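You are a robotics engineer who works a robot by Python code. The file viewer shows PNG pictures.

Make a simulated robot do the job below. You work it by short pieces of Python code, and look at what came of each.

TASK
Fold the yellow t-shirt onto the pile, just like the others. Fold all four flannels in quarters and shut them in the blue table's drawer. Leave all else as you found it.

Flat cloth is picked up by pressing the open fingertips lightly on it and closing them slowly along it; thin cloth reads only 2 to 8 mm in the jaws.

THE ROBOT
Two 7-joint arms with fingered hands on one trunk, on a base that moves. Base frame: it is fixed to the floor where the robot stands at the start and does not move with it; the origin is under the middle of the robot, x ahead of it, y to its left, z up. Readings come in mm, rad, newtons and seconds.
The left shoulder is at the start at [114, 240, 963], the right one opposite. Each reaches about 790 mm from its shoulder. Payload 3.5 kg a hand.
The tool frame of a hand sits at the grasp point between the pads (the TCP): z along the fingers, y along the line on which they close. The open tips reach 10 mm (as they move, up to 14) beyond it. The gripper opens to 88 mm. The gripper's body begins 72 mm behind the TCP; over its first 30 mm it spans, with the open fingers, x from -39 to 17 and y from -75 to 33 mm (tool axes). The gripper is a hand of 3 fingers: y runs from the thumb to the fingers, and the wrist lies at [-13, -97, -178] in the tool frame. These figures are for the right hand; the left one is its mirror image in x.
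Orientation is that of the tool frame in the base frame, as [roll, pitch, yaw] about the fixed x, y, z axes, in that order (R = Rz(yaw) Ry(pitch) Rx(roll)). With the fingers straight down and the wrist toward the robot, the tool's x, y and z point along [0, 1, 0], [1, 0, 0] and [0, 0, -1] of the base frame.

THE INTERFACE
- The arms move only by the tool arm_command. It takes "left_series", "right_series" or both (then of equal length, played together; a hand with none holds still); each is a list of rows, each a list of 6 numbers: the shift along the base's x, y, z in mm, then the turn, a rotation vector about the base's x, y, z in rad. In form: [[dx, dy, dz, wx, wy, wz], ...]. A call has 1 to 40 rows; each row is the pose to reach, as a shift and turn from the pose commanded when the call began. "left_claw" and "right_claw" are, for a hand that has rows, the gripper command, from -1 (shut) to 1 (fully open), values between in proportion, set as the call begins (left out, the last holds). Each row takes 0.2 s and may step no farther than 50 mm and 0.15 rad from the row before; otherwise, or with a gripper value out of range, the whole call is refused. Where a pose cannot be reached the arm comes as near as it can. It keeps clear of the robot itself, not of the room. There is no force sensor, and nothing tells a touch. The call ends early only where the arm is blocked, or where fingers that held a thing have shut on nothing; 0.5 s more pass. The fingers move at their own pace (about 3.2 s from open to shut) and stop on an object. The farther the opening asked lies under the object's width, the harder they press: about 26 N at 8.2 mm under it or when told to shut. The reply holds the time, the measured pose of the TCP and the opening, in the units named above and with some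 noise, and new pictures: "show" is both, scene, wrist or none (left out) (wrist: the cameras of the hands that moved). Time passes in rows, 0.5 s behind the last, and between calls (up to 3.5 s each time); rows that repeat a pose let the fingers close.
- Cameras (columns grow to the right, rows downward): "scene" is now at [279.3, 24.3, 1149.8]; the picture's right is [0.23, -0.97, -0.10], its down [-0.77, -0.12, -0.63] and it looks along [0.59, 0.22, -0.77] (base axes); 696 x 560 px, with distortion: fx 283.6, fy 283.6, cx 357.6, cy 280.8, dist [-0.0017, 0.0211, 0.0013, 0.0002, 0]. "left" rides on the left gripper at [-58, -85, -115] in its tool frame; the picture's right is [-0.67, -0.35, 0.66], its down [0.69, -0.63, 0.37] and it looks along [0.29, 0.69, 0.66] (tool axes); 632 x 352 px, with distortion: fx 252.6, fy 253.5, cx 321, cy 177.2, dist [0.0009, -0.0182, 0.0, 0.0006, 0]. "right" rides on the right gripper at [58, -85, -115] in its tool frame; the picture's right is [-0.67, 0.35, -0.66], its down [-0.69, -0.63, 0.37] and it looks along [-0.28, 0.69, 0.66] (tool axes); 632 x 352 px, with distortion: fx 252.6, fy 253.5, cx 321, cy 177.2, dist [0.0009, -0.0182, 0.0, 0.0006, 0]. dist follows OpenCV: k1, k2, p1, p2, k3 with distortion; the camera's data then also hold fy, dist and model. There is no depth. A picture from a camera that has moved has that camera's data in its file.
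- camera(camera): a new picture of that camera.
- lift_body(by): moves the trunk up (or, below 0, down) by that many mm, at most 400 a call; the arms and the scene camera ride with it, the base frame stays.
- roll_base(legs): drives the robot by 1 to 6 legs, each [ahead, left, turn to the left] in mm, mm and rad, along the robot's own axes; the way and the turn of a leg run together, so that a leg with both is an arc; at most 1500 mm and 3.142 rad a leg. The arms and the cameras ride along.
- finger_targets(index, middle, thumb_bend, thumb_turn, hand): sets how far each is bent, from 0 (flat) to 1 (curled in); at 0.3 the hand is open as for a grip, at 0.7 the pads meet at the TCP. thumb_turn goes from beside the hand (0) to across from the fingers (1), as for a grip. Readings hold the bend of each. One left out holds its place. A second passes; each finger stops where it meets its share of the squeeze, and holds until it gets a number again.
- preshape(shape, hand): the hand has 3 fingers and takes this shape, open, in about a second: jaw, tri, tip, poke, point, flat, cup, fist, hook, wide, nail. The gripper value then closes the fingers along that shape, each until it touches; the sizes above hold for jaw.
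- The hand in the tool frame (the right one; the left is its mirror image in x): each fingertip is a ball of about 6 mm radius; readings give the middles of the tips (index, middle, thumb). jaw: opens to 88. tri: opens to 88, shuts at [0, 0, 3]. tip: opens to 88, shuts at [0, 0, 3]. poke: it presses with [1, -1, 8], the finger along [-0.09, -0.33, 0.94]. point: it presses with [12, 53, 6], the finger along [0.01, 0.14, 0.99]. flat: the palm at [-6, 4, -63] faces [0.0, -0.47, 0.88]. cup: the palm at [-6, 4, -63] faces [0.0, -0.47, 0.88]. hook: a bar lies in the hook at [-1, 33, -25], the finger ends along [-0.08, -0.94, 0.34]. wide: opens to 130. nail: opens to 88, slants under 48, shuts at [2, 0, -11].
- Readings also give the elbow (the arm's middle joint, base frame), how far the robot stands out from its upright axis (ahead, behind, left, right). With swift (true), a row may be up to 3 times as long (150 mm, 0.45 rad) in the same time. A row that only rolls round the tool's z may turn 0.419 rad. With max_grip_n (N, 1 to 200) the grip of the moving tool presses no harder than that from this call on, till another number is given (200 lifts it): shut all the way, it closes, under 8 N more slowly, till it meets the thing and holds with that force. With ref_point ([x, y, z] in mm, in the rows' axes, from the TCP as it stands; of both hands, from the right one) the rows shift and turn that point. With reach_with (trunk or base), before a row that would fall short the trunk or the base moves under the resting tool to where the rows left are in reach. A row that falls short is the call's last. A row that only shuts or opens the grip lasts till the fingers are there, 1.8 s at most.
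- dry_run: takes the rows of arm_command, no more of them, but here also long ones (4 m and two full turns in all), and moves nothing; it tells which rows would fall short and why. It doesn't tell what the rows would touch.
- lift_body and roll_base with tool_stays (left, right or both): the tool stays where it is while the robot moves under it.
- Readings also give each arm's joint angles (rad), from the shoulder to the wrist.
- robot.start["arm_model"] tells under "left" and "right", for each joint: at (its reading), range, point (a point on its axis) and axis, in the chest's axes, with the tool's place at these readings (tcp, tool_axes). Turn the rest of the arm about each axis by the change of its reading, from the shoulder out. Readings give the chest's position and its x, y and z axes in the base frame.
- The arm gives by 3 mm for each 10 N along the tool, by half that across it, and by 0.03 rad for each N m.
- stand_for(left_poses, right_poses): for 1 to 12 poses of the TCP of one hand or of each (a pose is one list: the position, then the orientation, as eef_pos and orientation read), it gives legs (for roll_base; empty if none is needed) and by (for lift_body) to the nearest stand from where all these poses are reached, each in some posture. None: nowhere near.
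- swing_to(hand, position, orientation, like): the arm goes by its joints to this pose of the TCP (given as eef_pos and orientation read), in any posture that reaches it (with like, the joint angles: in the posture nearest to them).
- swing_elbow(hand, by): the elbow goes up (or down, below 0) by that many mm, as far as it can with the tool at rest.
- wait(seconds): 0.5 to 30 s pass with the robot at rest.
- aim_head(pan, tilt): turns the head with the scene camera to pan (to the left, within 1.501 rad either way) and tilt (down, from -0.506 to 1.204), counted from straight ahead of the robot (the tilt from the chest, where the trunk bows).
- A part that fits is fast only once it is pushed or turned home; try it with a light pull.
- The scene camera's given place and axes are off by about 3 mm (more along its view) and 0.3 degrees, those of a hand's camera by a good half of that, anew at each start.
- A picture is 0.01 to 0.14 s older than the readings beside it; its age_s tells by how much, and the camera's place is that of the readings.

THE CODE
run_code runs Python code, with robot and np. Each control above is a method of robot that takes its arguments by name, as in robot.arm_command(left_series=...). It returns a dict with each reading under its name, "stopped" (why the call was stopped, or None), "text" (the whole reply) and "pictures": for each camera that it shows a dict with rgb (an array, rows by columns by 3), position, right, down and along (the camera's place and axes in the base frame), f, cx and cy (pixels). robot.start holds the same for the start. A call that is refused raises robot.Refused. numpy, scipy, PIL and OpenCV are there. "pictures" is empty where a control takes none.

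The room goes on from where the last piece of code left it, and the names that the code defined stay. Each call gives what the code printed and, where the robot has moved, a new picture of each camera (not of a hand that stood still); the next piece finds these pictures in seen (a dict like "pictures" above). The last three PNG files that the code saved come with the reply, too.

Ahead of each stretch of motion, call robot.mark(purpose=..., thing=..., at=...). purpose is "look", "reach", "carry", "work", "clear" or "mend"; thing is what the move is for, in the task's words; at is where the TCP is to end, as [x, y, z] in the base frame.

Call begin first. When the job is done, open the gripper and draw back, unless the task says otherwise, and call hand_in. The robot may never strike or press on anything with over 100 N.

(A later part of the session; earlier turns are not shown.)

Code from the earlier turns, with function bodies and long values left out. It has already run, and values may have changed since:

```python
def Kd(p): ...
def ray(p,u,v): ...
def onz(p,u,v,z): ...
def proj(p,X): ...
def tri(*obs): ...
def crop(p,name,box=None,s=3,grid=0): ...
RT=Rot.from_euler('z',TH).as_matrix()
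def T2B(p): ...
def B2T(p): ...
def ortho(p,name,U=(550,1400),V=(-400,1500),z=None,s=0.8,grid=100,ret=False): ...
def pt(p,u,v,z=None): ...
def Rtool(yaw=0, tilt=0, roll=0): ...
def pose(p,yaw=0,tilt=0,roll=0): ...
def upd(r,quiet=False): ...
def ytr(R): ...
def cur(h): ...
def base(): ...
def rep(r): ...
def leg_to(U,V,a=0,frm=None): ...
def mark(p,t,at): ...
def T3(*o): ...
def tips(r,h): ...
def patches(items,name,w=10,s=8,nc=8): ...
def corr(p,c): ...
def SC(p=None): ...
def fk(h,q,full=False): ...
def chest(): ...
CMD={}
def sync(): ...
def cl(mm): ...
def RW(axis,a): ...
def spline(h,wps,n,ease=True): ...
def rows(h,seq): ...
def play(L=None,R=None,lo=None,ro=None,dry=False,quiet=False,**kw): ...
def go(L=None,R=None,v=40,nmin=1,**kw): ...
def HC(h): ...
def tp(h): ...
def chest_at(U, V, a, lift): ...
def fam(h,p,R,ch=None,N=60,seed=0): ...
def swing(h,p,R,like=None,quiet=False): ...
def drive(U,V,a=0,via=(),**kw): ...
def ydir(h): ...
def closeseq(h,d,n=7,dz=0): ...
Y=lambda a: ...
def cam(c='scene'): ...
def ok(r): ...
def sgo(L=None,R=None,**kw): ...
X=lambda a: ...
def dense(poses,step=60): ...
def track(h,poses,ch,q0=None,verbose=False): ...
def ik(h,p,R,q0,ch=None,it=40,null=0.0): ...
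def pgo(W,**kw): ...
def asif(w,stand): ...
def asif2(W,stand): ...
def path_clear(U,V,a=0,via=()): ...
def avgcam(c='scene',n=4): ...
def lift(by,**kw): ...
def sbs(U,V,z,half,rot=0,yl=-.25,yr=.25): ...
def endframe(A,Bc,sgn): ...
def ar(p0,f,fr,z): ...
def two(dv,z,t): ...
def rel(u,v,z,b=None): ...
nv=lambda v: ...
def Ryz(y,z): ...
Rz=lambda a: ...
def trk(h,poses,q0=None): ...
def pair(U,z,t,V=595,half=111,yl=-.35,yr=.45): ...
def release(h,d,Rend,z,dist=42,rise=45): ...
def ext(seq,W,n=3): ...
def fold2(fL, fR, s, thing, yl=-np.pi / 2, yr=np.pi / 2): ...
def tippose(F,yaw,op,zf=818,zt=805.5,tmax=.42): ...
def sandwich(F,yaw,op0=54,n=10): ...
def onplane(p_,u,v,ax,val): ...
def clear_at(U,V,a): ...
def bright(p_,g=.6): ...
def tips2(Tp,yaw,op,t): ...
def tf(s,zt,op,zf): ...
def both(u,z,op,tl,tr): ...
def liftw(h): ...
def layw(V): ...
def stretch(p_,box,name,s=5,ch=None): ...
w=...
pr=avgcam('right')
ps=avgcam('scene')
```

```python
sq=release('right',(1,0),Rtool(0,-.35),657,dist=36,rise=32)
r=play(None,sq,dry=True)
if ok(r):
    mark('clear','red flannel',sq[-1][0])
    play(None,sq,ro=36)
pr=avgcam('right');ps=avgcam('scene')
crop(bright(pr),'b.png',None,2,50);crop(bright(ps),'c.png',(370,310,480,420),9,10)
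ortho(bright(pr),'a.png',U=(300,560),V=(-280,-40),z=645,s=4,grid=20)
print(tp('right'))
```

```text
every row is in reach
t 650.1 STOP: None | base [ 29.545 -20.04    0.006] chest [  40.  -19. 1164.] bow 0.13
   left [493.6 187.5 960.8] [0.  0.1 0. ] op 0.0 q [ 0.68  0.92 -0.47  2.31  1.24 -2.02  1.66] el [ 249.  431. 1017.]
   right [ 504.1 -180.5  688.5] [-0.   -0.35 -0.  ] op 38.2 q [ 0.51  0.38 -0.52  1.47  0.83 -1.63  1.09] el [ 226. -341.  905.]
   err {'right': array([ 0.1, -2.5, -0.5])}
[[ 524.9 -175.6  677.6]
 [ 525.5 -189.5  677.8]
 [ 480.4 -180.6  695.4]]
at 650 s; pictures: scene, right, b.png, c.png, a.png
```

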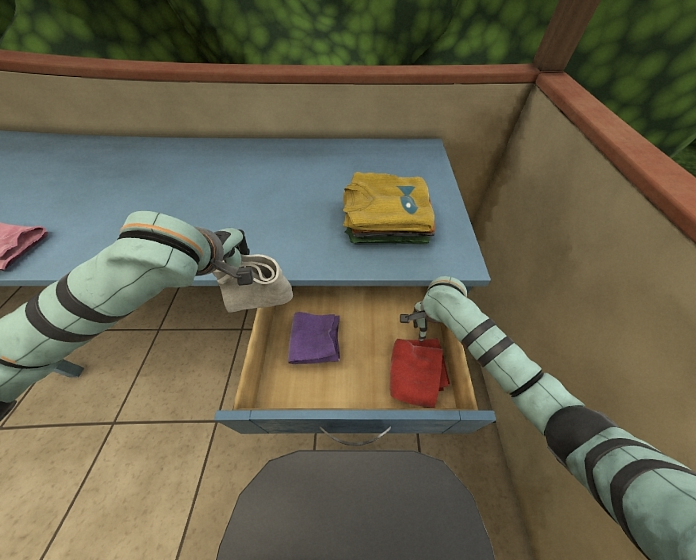

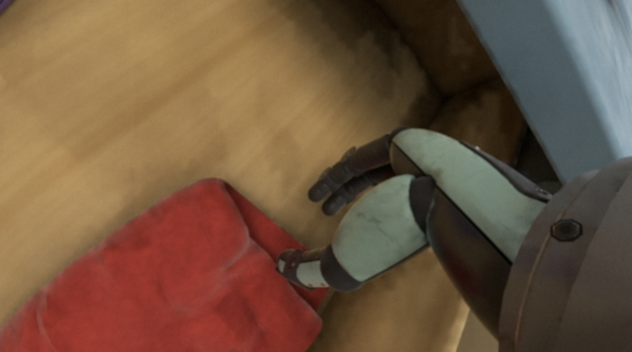

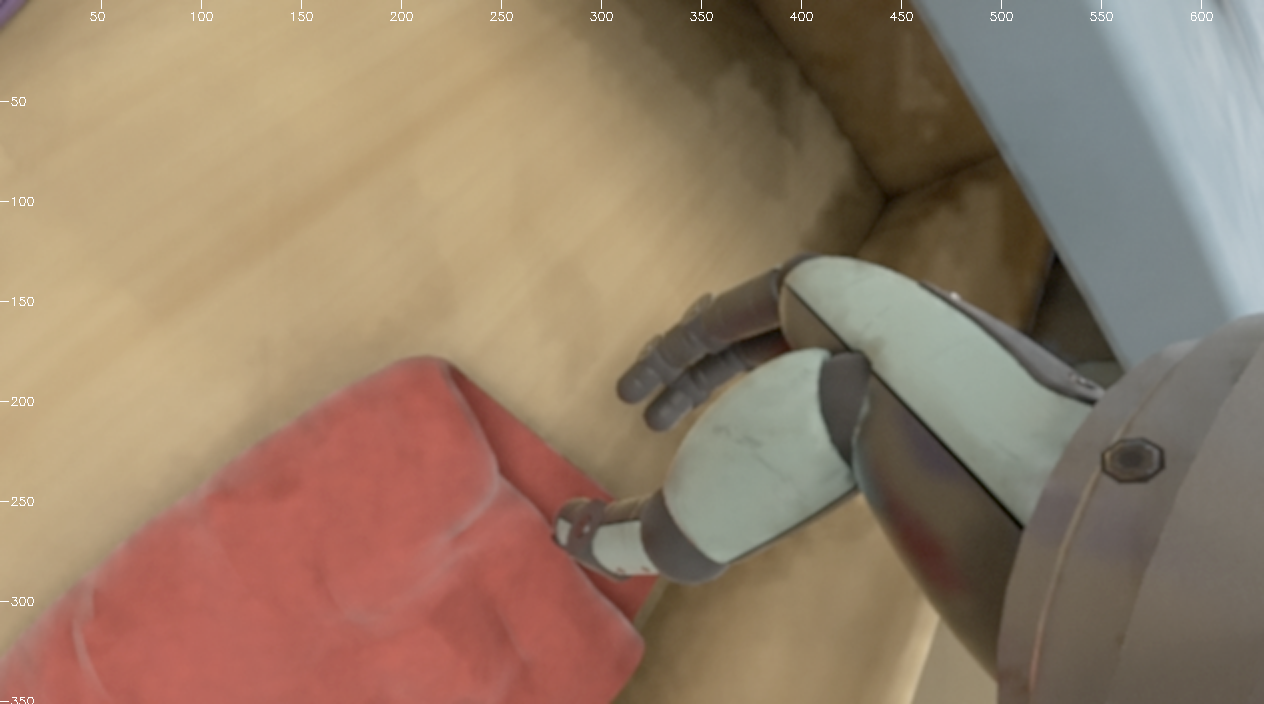

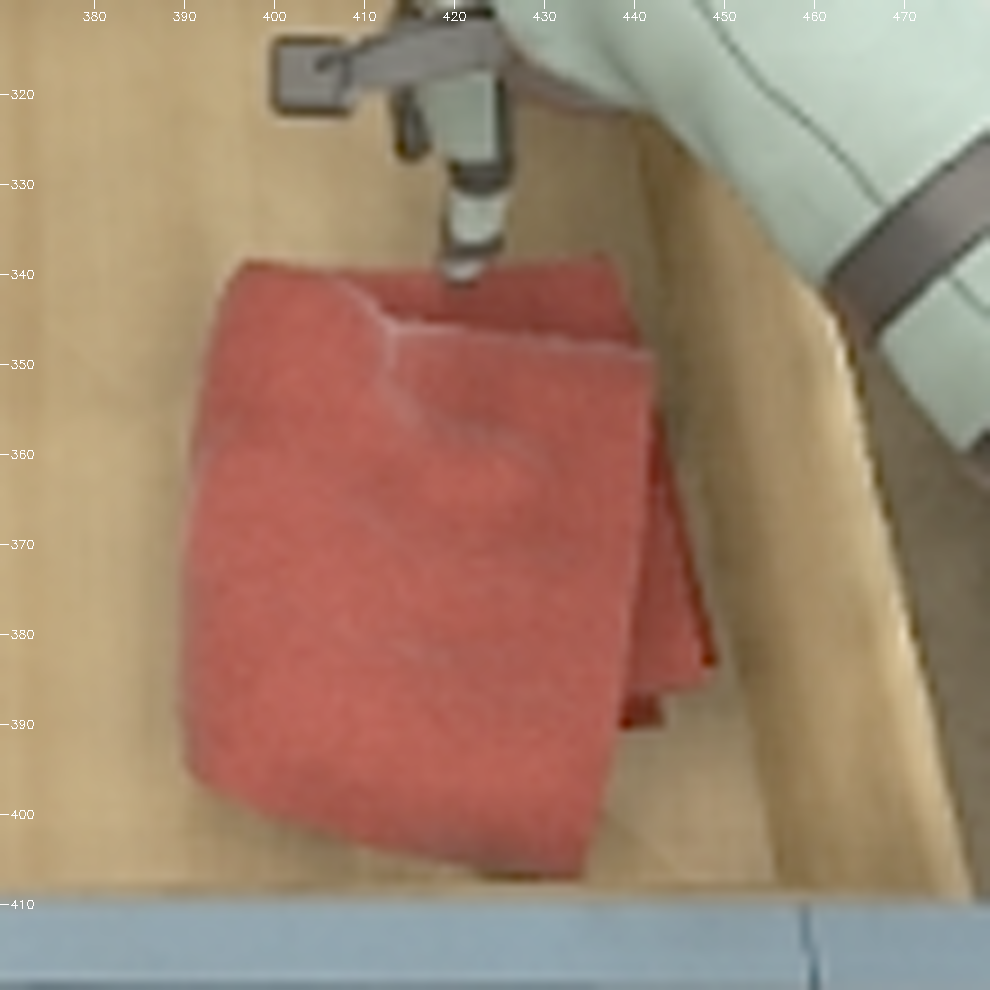

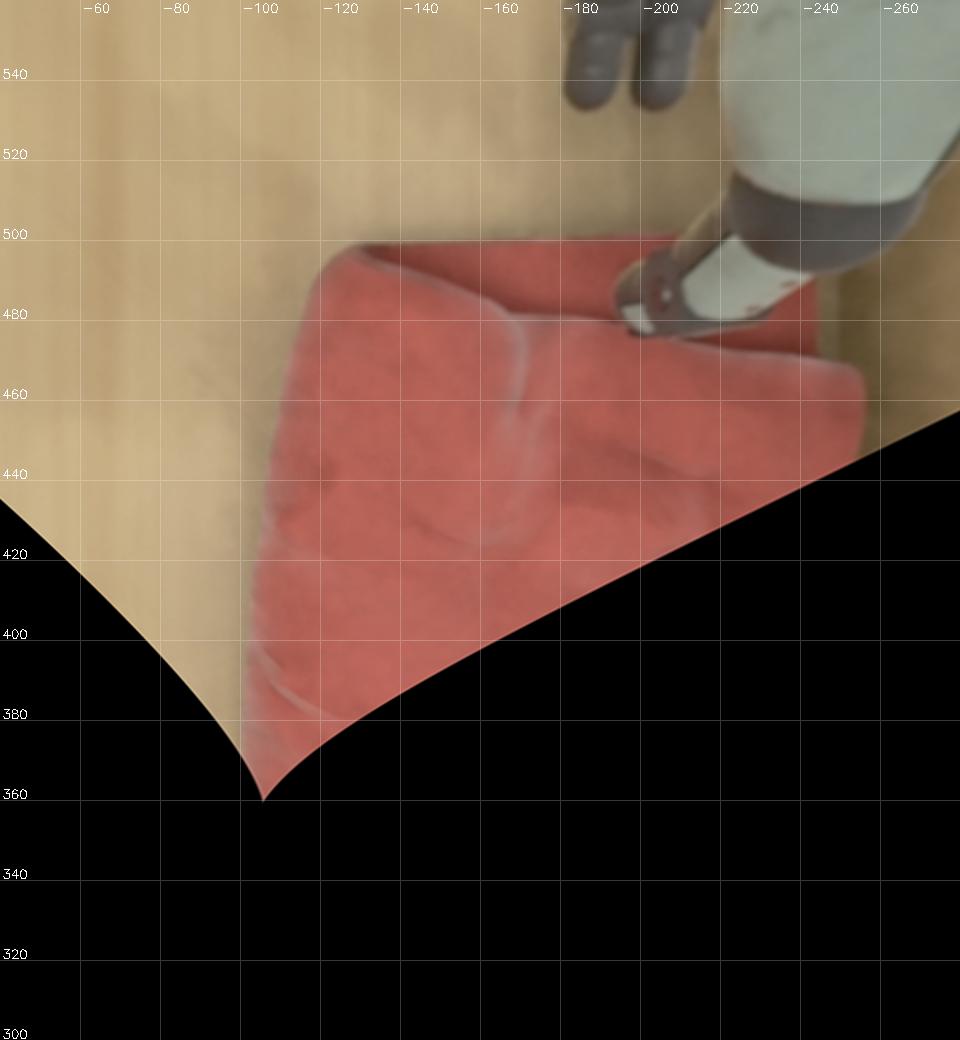

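```python
print(T3((ps,442,349),(pr,321,321)))
print(T3((ps,413,345.5),(pr,249,237)))
print(T3((ps,397,339),(pr,215,179)))
for z in(630,636,642,648): print(z,pt(ps,430,338.6,z).round(0),pt(pr,290,236,z).round(0))
for nm,u,v,z in[('up NR',434,406.5,645),('low1',449,384,640),('low2',443,390,630),('low far',437.5,338.5,638),('NL',391,396,645)]: print(nm,pt(ps,u,v,z).round(0))
```

```text
(array([ 467.1, -240.7,  661.4]), [0.6, 0.6])
(array([ 481.1, -167.5,  648.8]), [0.7, 0.7])
(array([ 492.3, -124.4,  664.6]), [0.0, 0.0])
630 [ 510. -222.  630.] [ 503. -197.  630.]
636 [ 508. -220.  636.] [ 502. -195.  636.]
642 [ 505. -218.  642.] [ 501. -193.  642.]
648 [ 502. -217.  648.] [ 500. -190.  648.]
up NR [ 330. -202.  645.]
low1 [ 384. -248.  640.]
low2 [ 372. -234.  630.]
low far [ 507. -240.  638.]
NL [ 353. -101.  645.]
at 650 s; pictures: none, as the robot has not moved
```

```python
def tips3(Tp,yaw,op,t,roll=0):
    R_=Rtool(yaw,t,roll); T=RT.T@R_
    return np.array(Tp,float)+T[:,1]*(op+13)/2-T[:,2]*3,R_
Th=np.array([437,-207,654.])
a=tips3(Th+[8,3,22],-.15,38,-.15,-.1); b=tips3(Th,-.15,38,-.07,-.1)
mark('mend','red flannel',b[0])
sgo(None,[a,b],v=14)
print(tp('right'))
pr=avgcam('right');ps=avgcam('scene')
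crop(bright(pr),'b.png',(150,100,450,352),4,50);crop(bright(ps),'c.png',(370,310,480,420),9,10)
```

```text
every row is in reach
t 652.5 STOP: None | base [ 29.545 -20.04    0.006] chest [  39.  -19. 1164.] bow 0.12
   left [493.4 187.5 960.9] [0.  0.1 0. ] op 0.0 q [ 0.68  0.92 -0.47  2.31  1.24 -2.02  1.66] el [ 250.  431. 1017.]
   right [ 461.7 -212.7  655.5] [-0.15 -0.08 -0.1 ] op 32.8 q [ 0.26  0.43 -0.62  1.66  0.33 -1.44  1.32] el [ 150. -365.  885.]
   err {'right': array([-0.7, -2.2,  0.3])}
[[ 482.4 -211.1  651.6]
 [ 482.4 -225.4  652.6]
 [ 444.1 -209.7  655. ]]
at 653 s; pictures: scene, right, b.png, c.png
```

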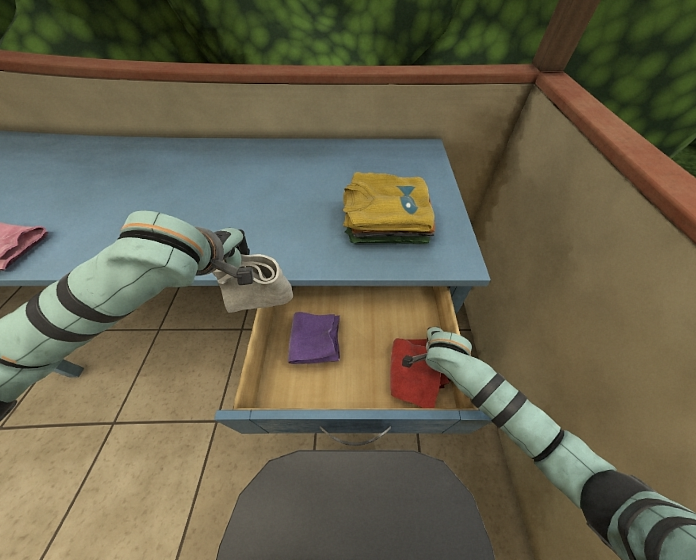

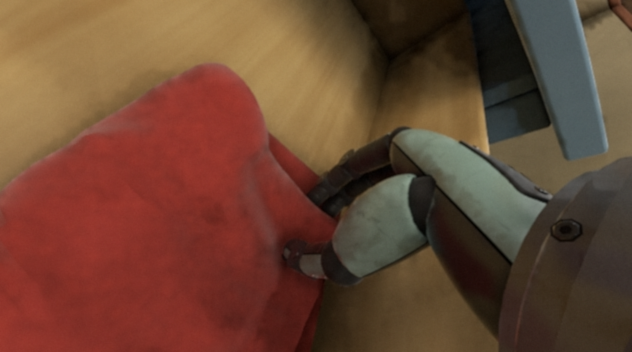

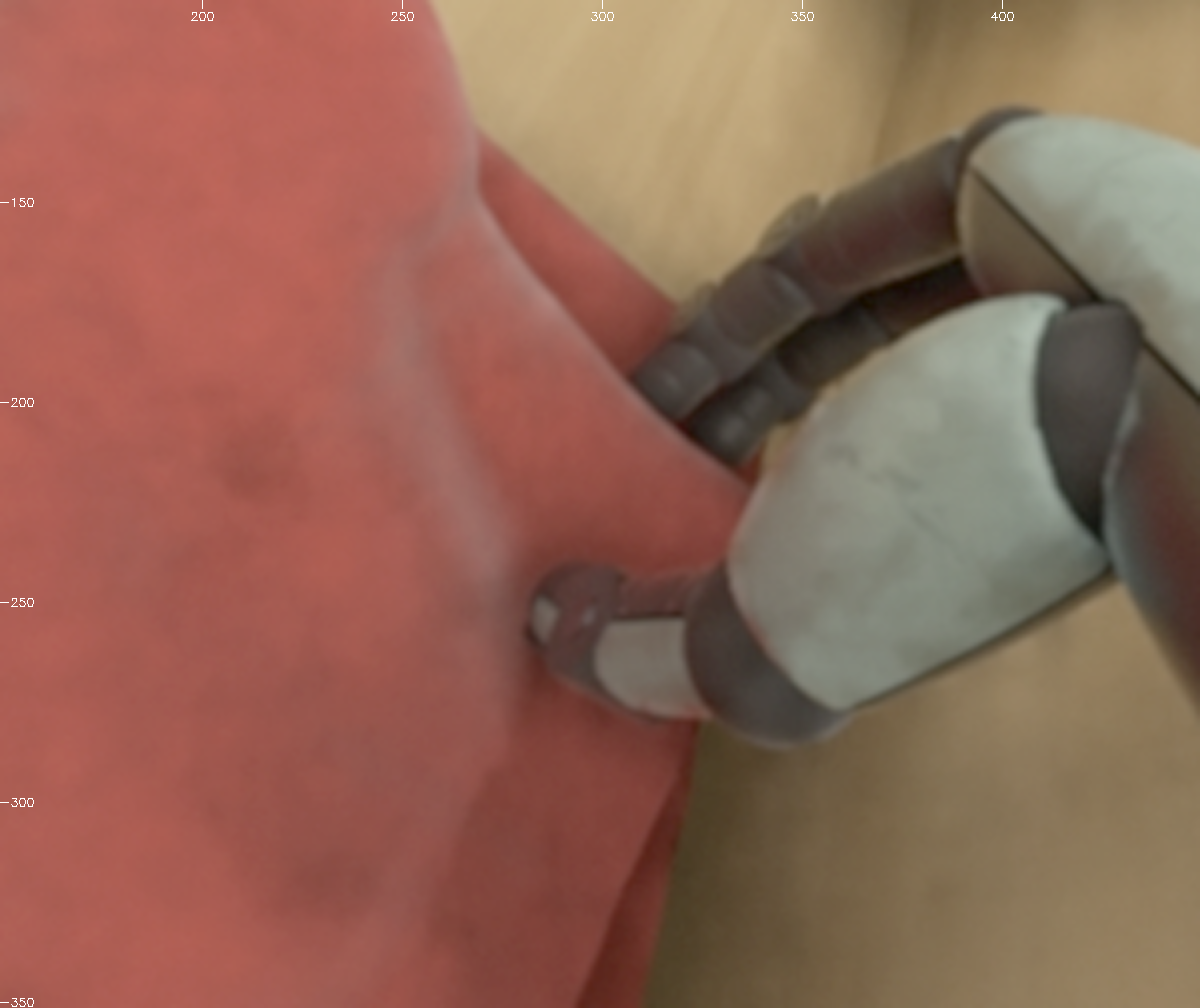

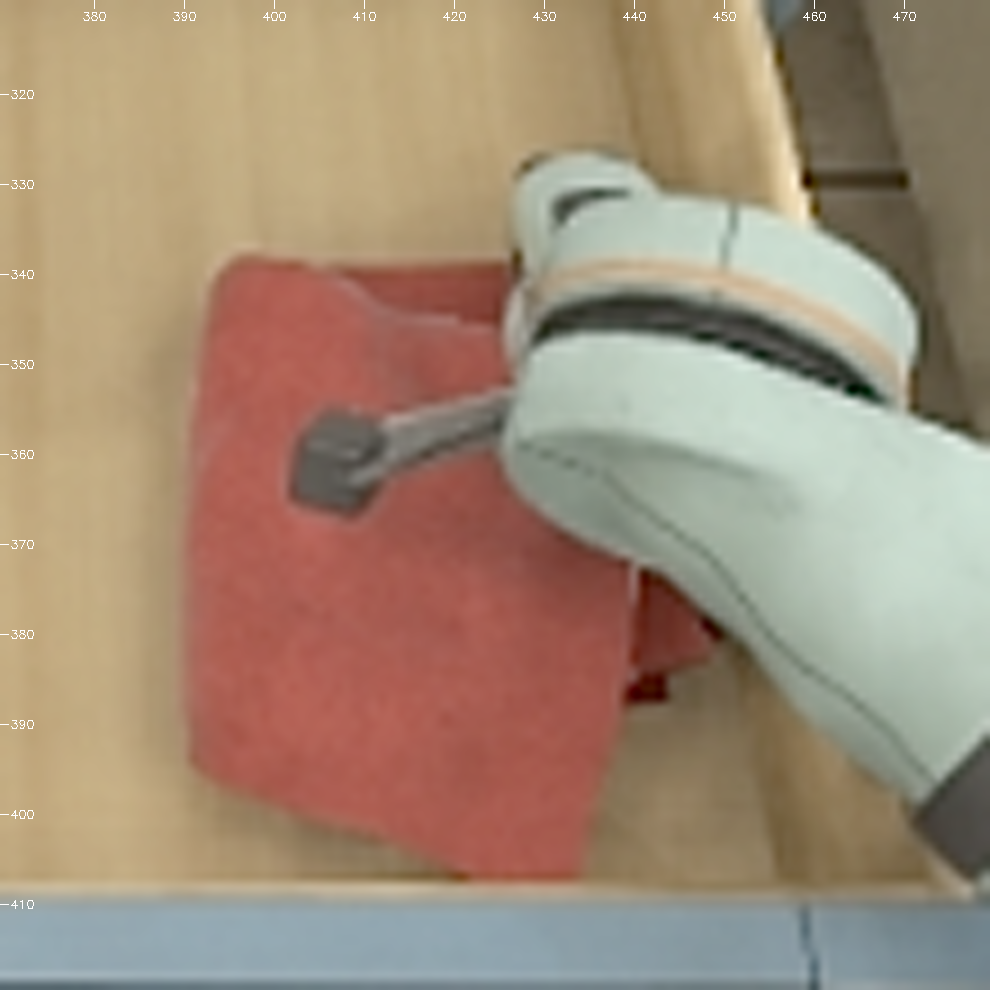

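```python
Th=np.array([444,-207.5,654.])
sq=[]
for i,(op,t,dz) in enumerate([(30,-.1,0),(25,-.14,1),(19,-.2,2),(14,-.26,3),(9,-.32,4),(5,-.35,4),(5,-.35,4),(5,-.35,4)]):
    sq.append(tips3(Th+[i*.5,0,dz],-.15,op,t,-.1))
play(None,sq,ro=0,max_grip_n=15)
p0=CMD['right'][0]
w=[(p0+[8,0,24],Rtool(-.1,-.5,-.05)),(p0+[26,0,40],Rtool(0,-.6,0))]
sgo(None,w,v=12)
print(tp('right'))
pr=avgcam('right');ps=avgcam('scene')
crop(bright(pr),'b.png',None,2,50);crop(bright(ps),'c.png',(370,310,480,420),9,10)
```

```text
t 654.8 STOP: None | base [ 29.545 -20.04    0.006] chest [  39.  -19. 1164.] bow 0.13
   left [493.6 187.5 960.9] [0.  0.1 0. ] op 0.0 q [ 0.68  0.92 -0.47  2.31  1.24 -2.02  1.66] el [ 249.  431. 1017.]
   right [ 456.5 -210.9  657.2] [-0.15 -0.35 -0.1 ] op 8.3 q [ 0.36  0.38 -0.52  1.56  0.68 -1.68  1.22] el [ 180. -348.  888.]
   err {'right': array([-0.4, -2.3, -0.5])}
every row is in reach
t 657.1 STOP: None | base [ 29.545 -20.04    0.006] chest [  40.  -19. 1164.] bow 0.13
   left [493.6 187.5 960.8] [0.  0.1 0. ] op 0.0 q [ 0.68  0.92 -0.47  2.31  1.24 -2.02  1.66] el [ 249.  431. 1018.]
   right [ 482.9 -210.4  697. ] [-0.  -0.6  0. ] op 6.8 q [ 0.55  0.37 -0.4   1.38  1.1  -1.92  1.08] el [ 238. -338.  912.]
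   err {'right': array([-0. , -1.7, -0.7])}
[[ 487.7 -205.9  689.2]
 [ 489.1 -220.4  691.1]
 [ 477.  -208.3  699.6]]
at 657 s; pictures: scene, right, b.png, c.png
```

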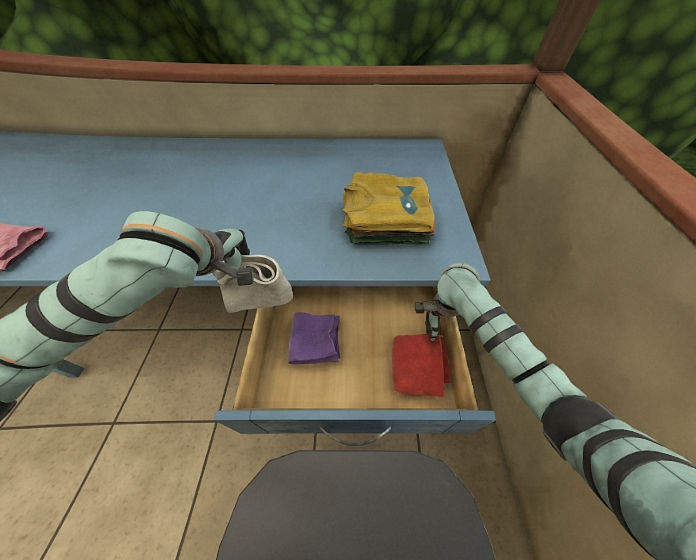

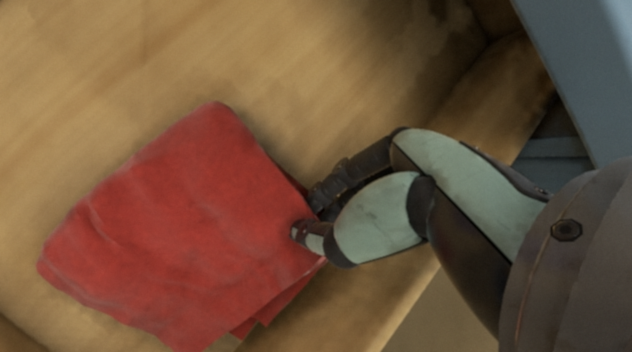

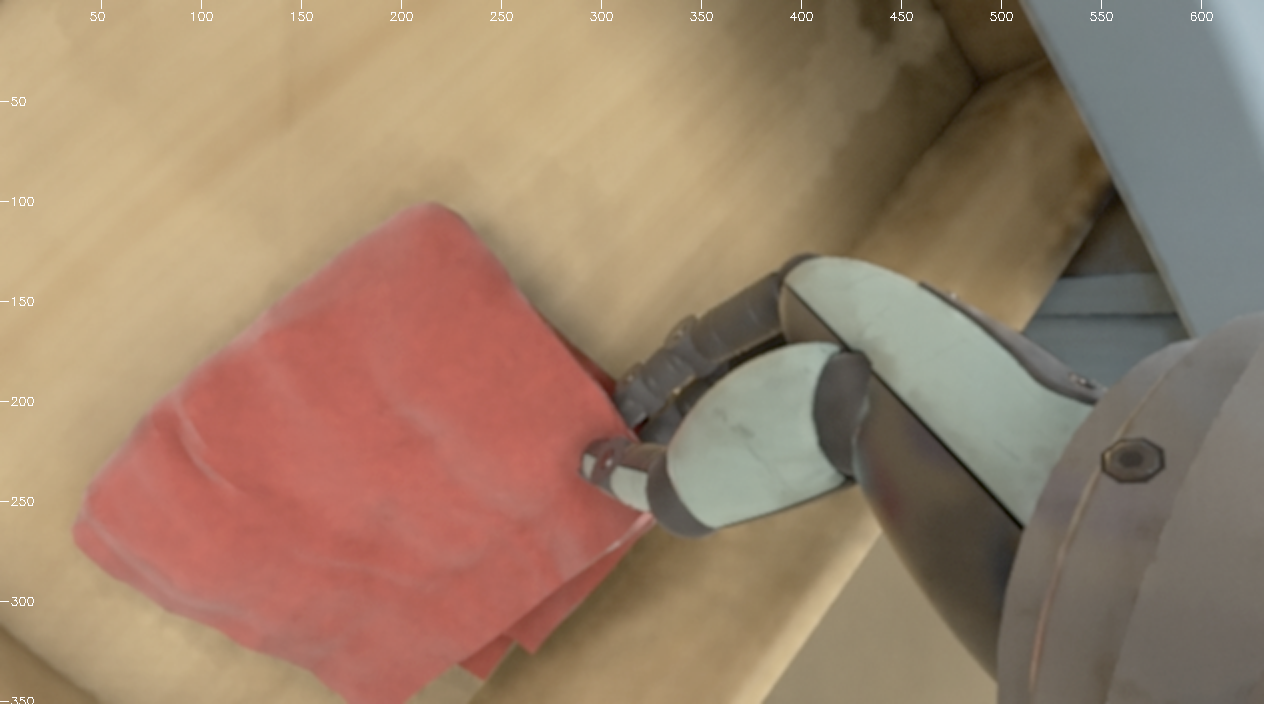

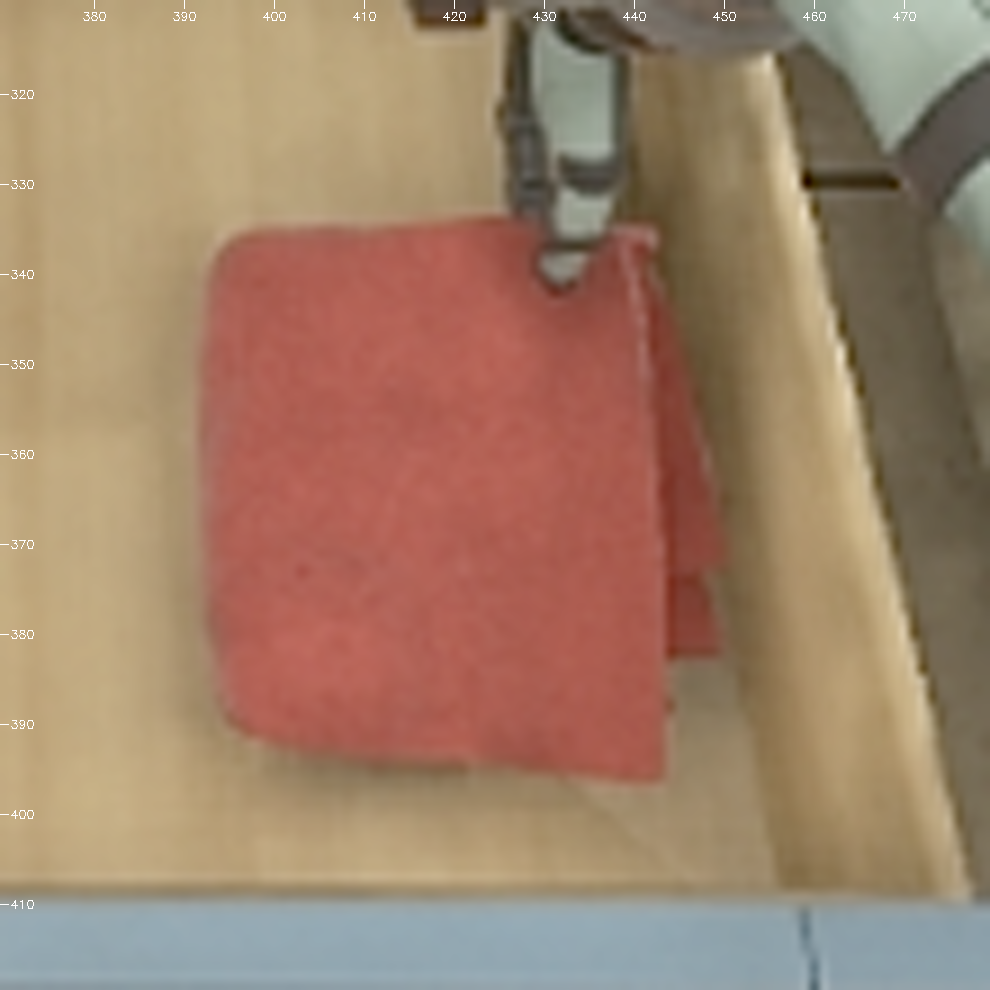

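```python
print(T3((ps,450,372.5),(pr,267,326.5)),T3((ps,449.3,382.3),(pr,241.5,340)),T3((ps,395,390),(pr,38,268)),T3((ps,395,336),(pr,215,102)),T3((ps,442,335.5),(pr,327,257)))
for z in(636,645,655): print(z,pt(pr,300,183,z).round(0),pt(ps,443.3,396,z).round(0))
ortho(bright(pr),'a.png',U=(300,560),V=(-300,-60),z=638,s=4,grid=20)
stretch(pr,(130,130,400,352),'b.png',4,ch=0)
stretch(ps,(380,320,470,410),'c.png',11,ch=0)
```

```text
(array([ 408.6, -253.7,  654.5]), [1.8, 1.8]) (array([ 387.1, -250. ,  645. ]), [1.4, 1.4]) (array([ 362.7, -115.1,  654.9]), [4.6, 4.6]) (array([ 501. , -120.5,  663.8]), [0.9, 0.9]) (array([ 477.7, -226.8,  714.5]), [3.2, 3.2])
636 [ 505. -204.  636.] [ 356. -231.  636.]
645 [ 504. -202.  645.] [ 354. -228.  645.]
655 [ 503. -200.  655.] [ 351. -225.  655.]
at 657 s; pictures: a.png, b.png, c.png
```

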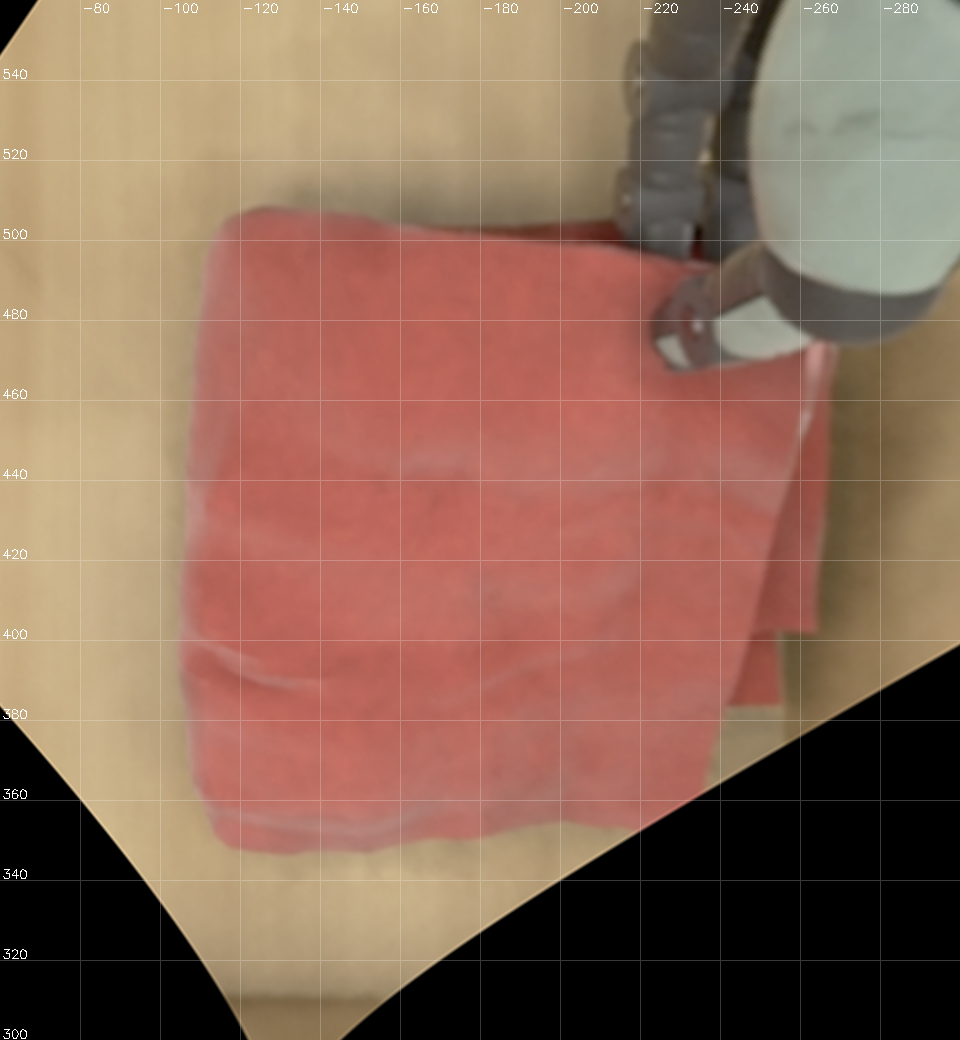

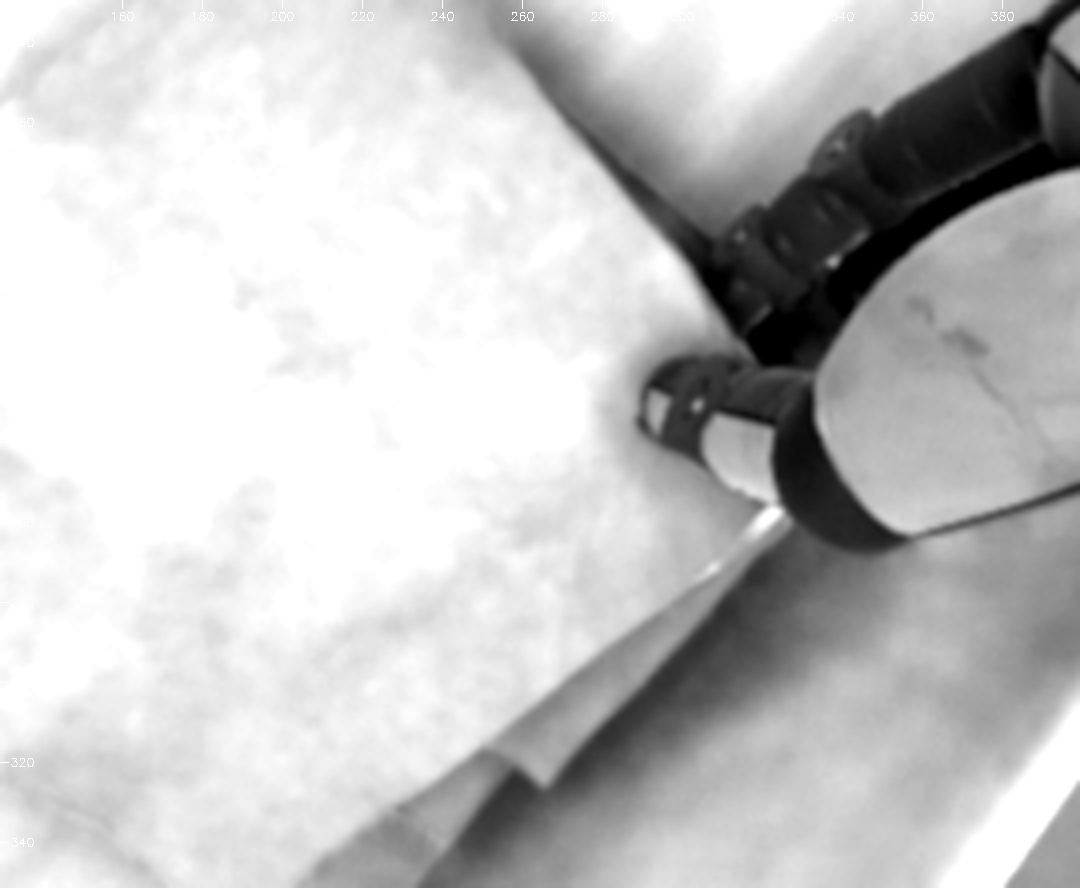

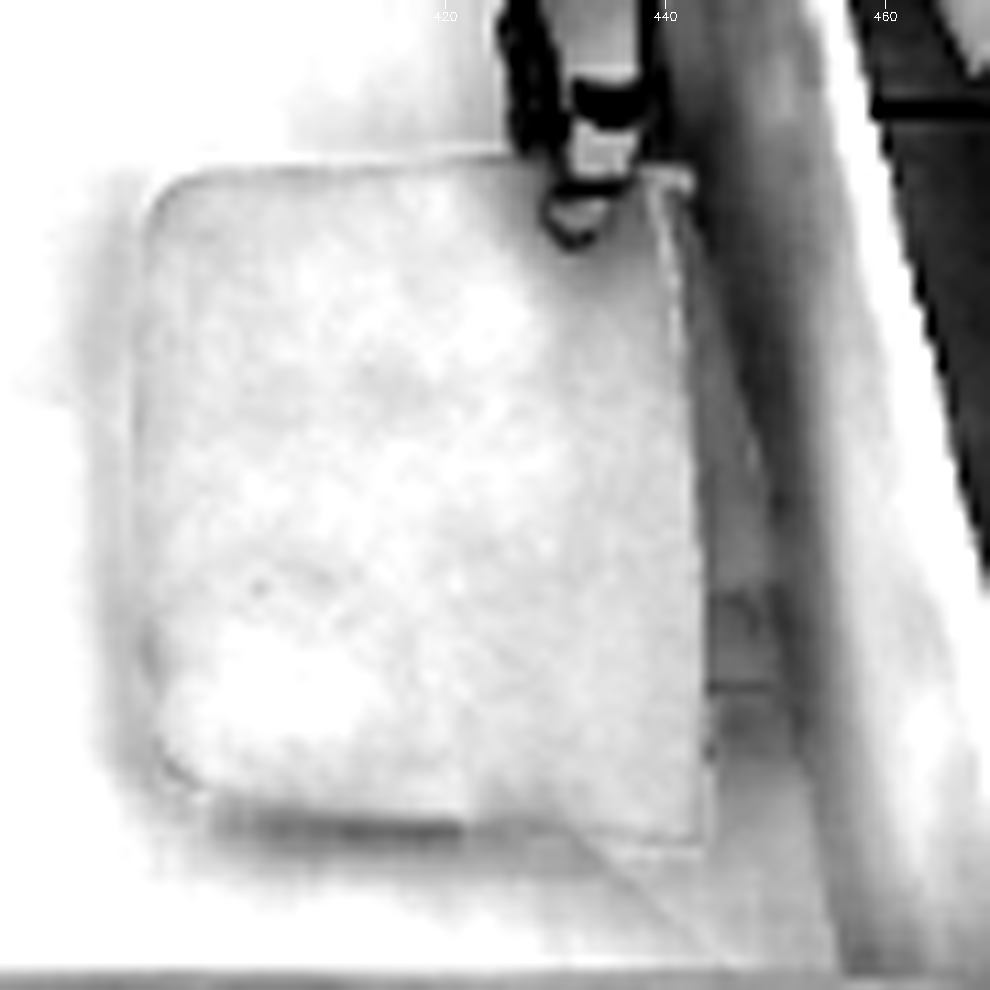

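```python
w=[(np.array([483,-207,676.]),Rtool(0,-.62)),(np.array([484,-205,659.]),Rtool(0,-.62))]
sgo(None,w,v=12)
sq=release('right',(1,0),Rtool(0,-.15),657,dist=20,rise=30)
sq=[(np.array([min(p[0],506),p[1],p[2]]),R_) for p,R_ in sq]
mark('clear','red flannel',sq[-1][0])
play(None,sq,ro=36)
pr=avgcam('right');ps=avgcam('scene')
crop(bright(pr),'b.png',None,2,50);crop(bright(ps),'c.png',(370,310,480,420),9,10)
ortho(bright(pr),'a.png',U=(300,560),V=(-300,-60),z=645,s=4,grid=20)
print(tp('right'))
```

```text
every row is in reach
t 658.3 STOP: None | base [ 29.545 -20.04    0.006] chest [  40.  -19. 1164.] bow 0.13
   left [493.6 187.5 960.8] [0.  0.1 0. ] op 0.0 q [ 0.68  0.92 -0.47  2.31  1.24 -2.02  1.66] el [ 249.  431. 1018.]
   right [ 484.2 -206.9  659. ] [-0.   -0.62  0.  ] op 6.8 q [ 0.57  0.33 -0.44  1.21  1.02 -1.76  0.98] el [ 244. -326.  912.]
   err {'right': array([ 0.2, -1.9,  0. ])}
t 660.8 STOP: None | base [ 29.545 -20.04    0.006] chest [  39.  -19. 1164.] bow 0.12
   left [493.5 187.4 960.9] [0.  0.1 0. ] op 0.0 q [ 0.68  0.92 -0.47  2.31  1.24 -2.02  1.66] el [ 249.  431. 1018.]
   right [ 506.  -207.7  686.9] [ 0.   -0.15  0.01] op 35.6 q [ 0.37  0.43 -0.48  1.6   0.62 -1.4   1.01] el [ 185. -362.  895.]
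   err {'right': array([ 0. , -2.7, -0.1])}
[[ 528.2 -202.7  678.7]
 [ 529.7 -216.5  679.2]
 [ 481.4 -207.3  687.9]]
at 661 s; pictures: scene, right, b.png, c.png, a.png
```

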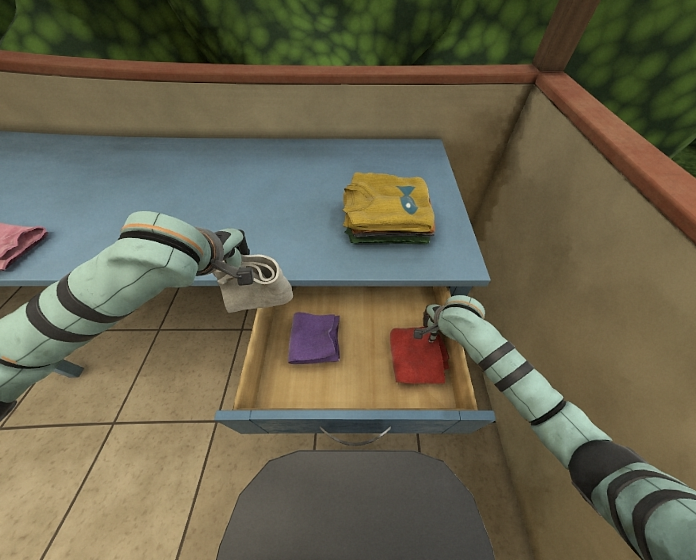

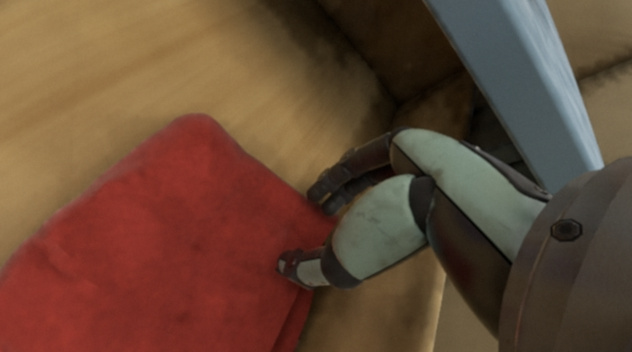

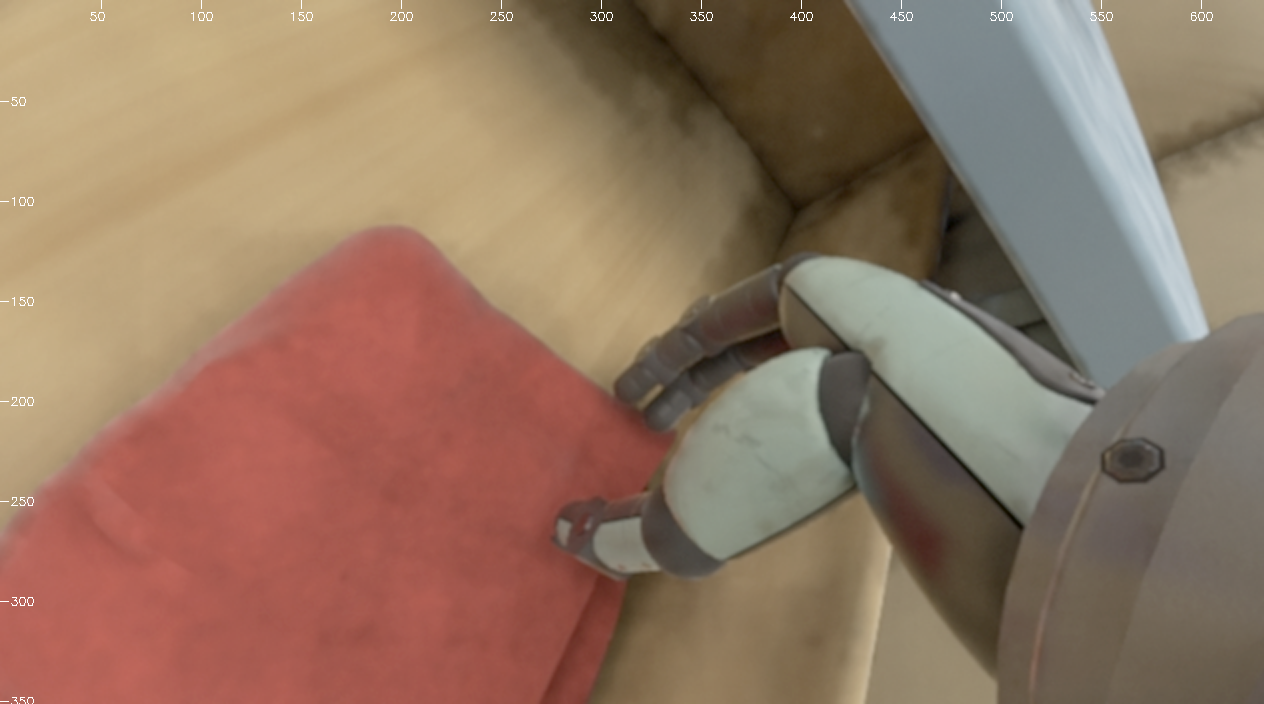

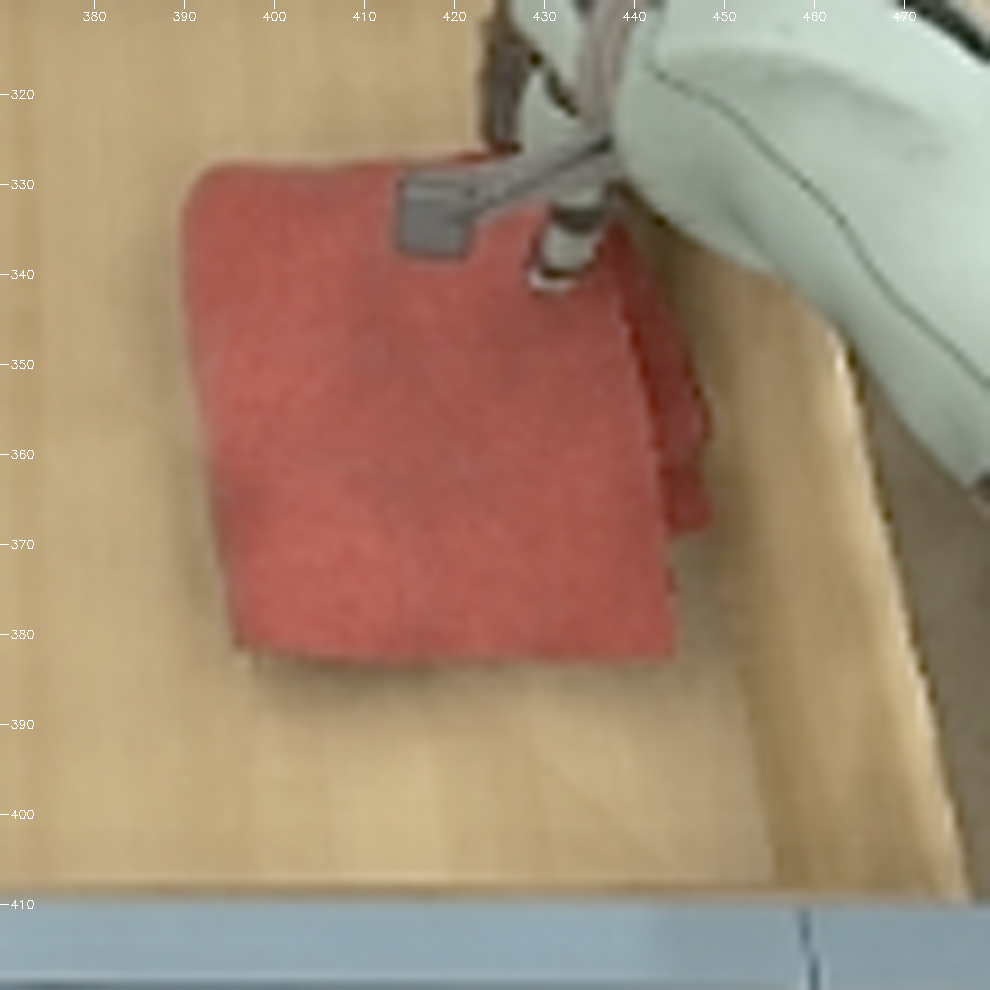

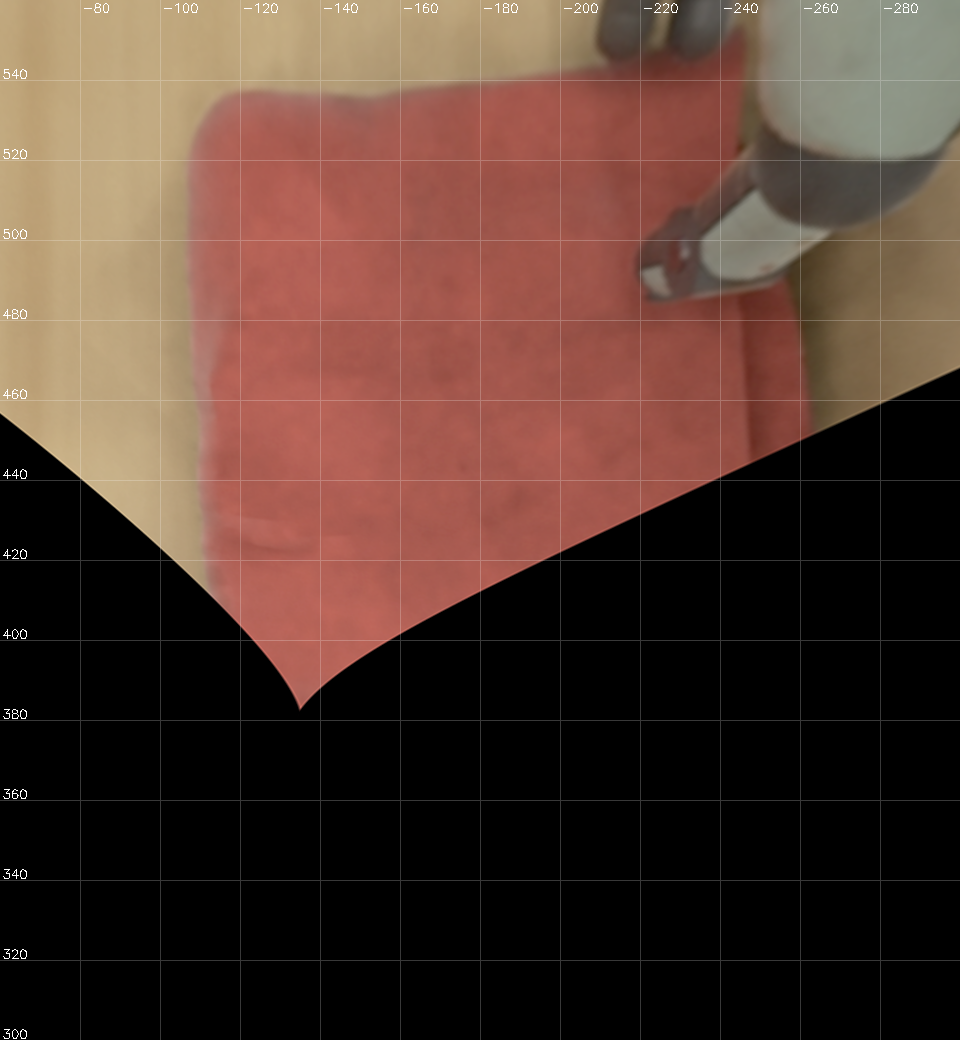

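```python
p00=robot.start['pictures']['scene']
try: p00=corr(p00,'S')
except Exception as e: print(e)
ortho(bright(p00),'a.png',U=(550,1350),V=(-400,1400),s=.8,grid=100)
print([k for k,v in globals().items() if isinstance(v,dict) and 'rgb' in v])
for z in(645,660,675): print(z,pt(ps,419,327,z).round(0),pt(pr,295,188,z).round(0),'|',pt(ps,403,328,z).round(0),pt(pr,243,150,z).round(0))
```

```text
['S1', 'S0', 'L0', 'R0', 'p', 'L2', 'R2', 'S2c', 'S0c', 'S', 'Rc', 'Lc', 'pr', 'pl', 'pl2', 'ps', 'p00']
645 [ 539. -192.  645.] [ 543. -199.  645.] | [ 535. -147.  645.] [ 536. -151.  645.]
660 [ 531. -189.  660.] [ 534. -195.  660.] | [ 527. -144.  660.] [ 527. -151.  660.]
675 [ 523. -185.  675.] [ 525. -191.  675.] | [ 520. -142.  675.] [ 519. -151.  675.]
at 661 s; pictures: a.png
```

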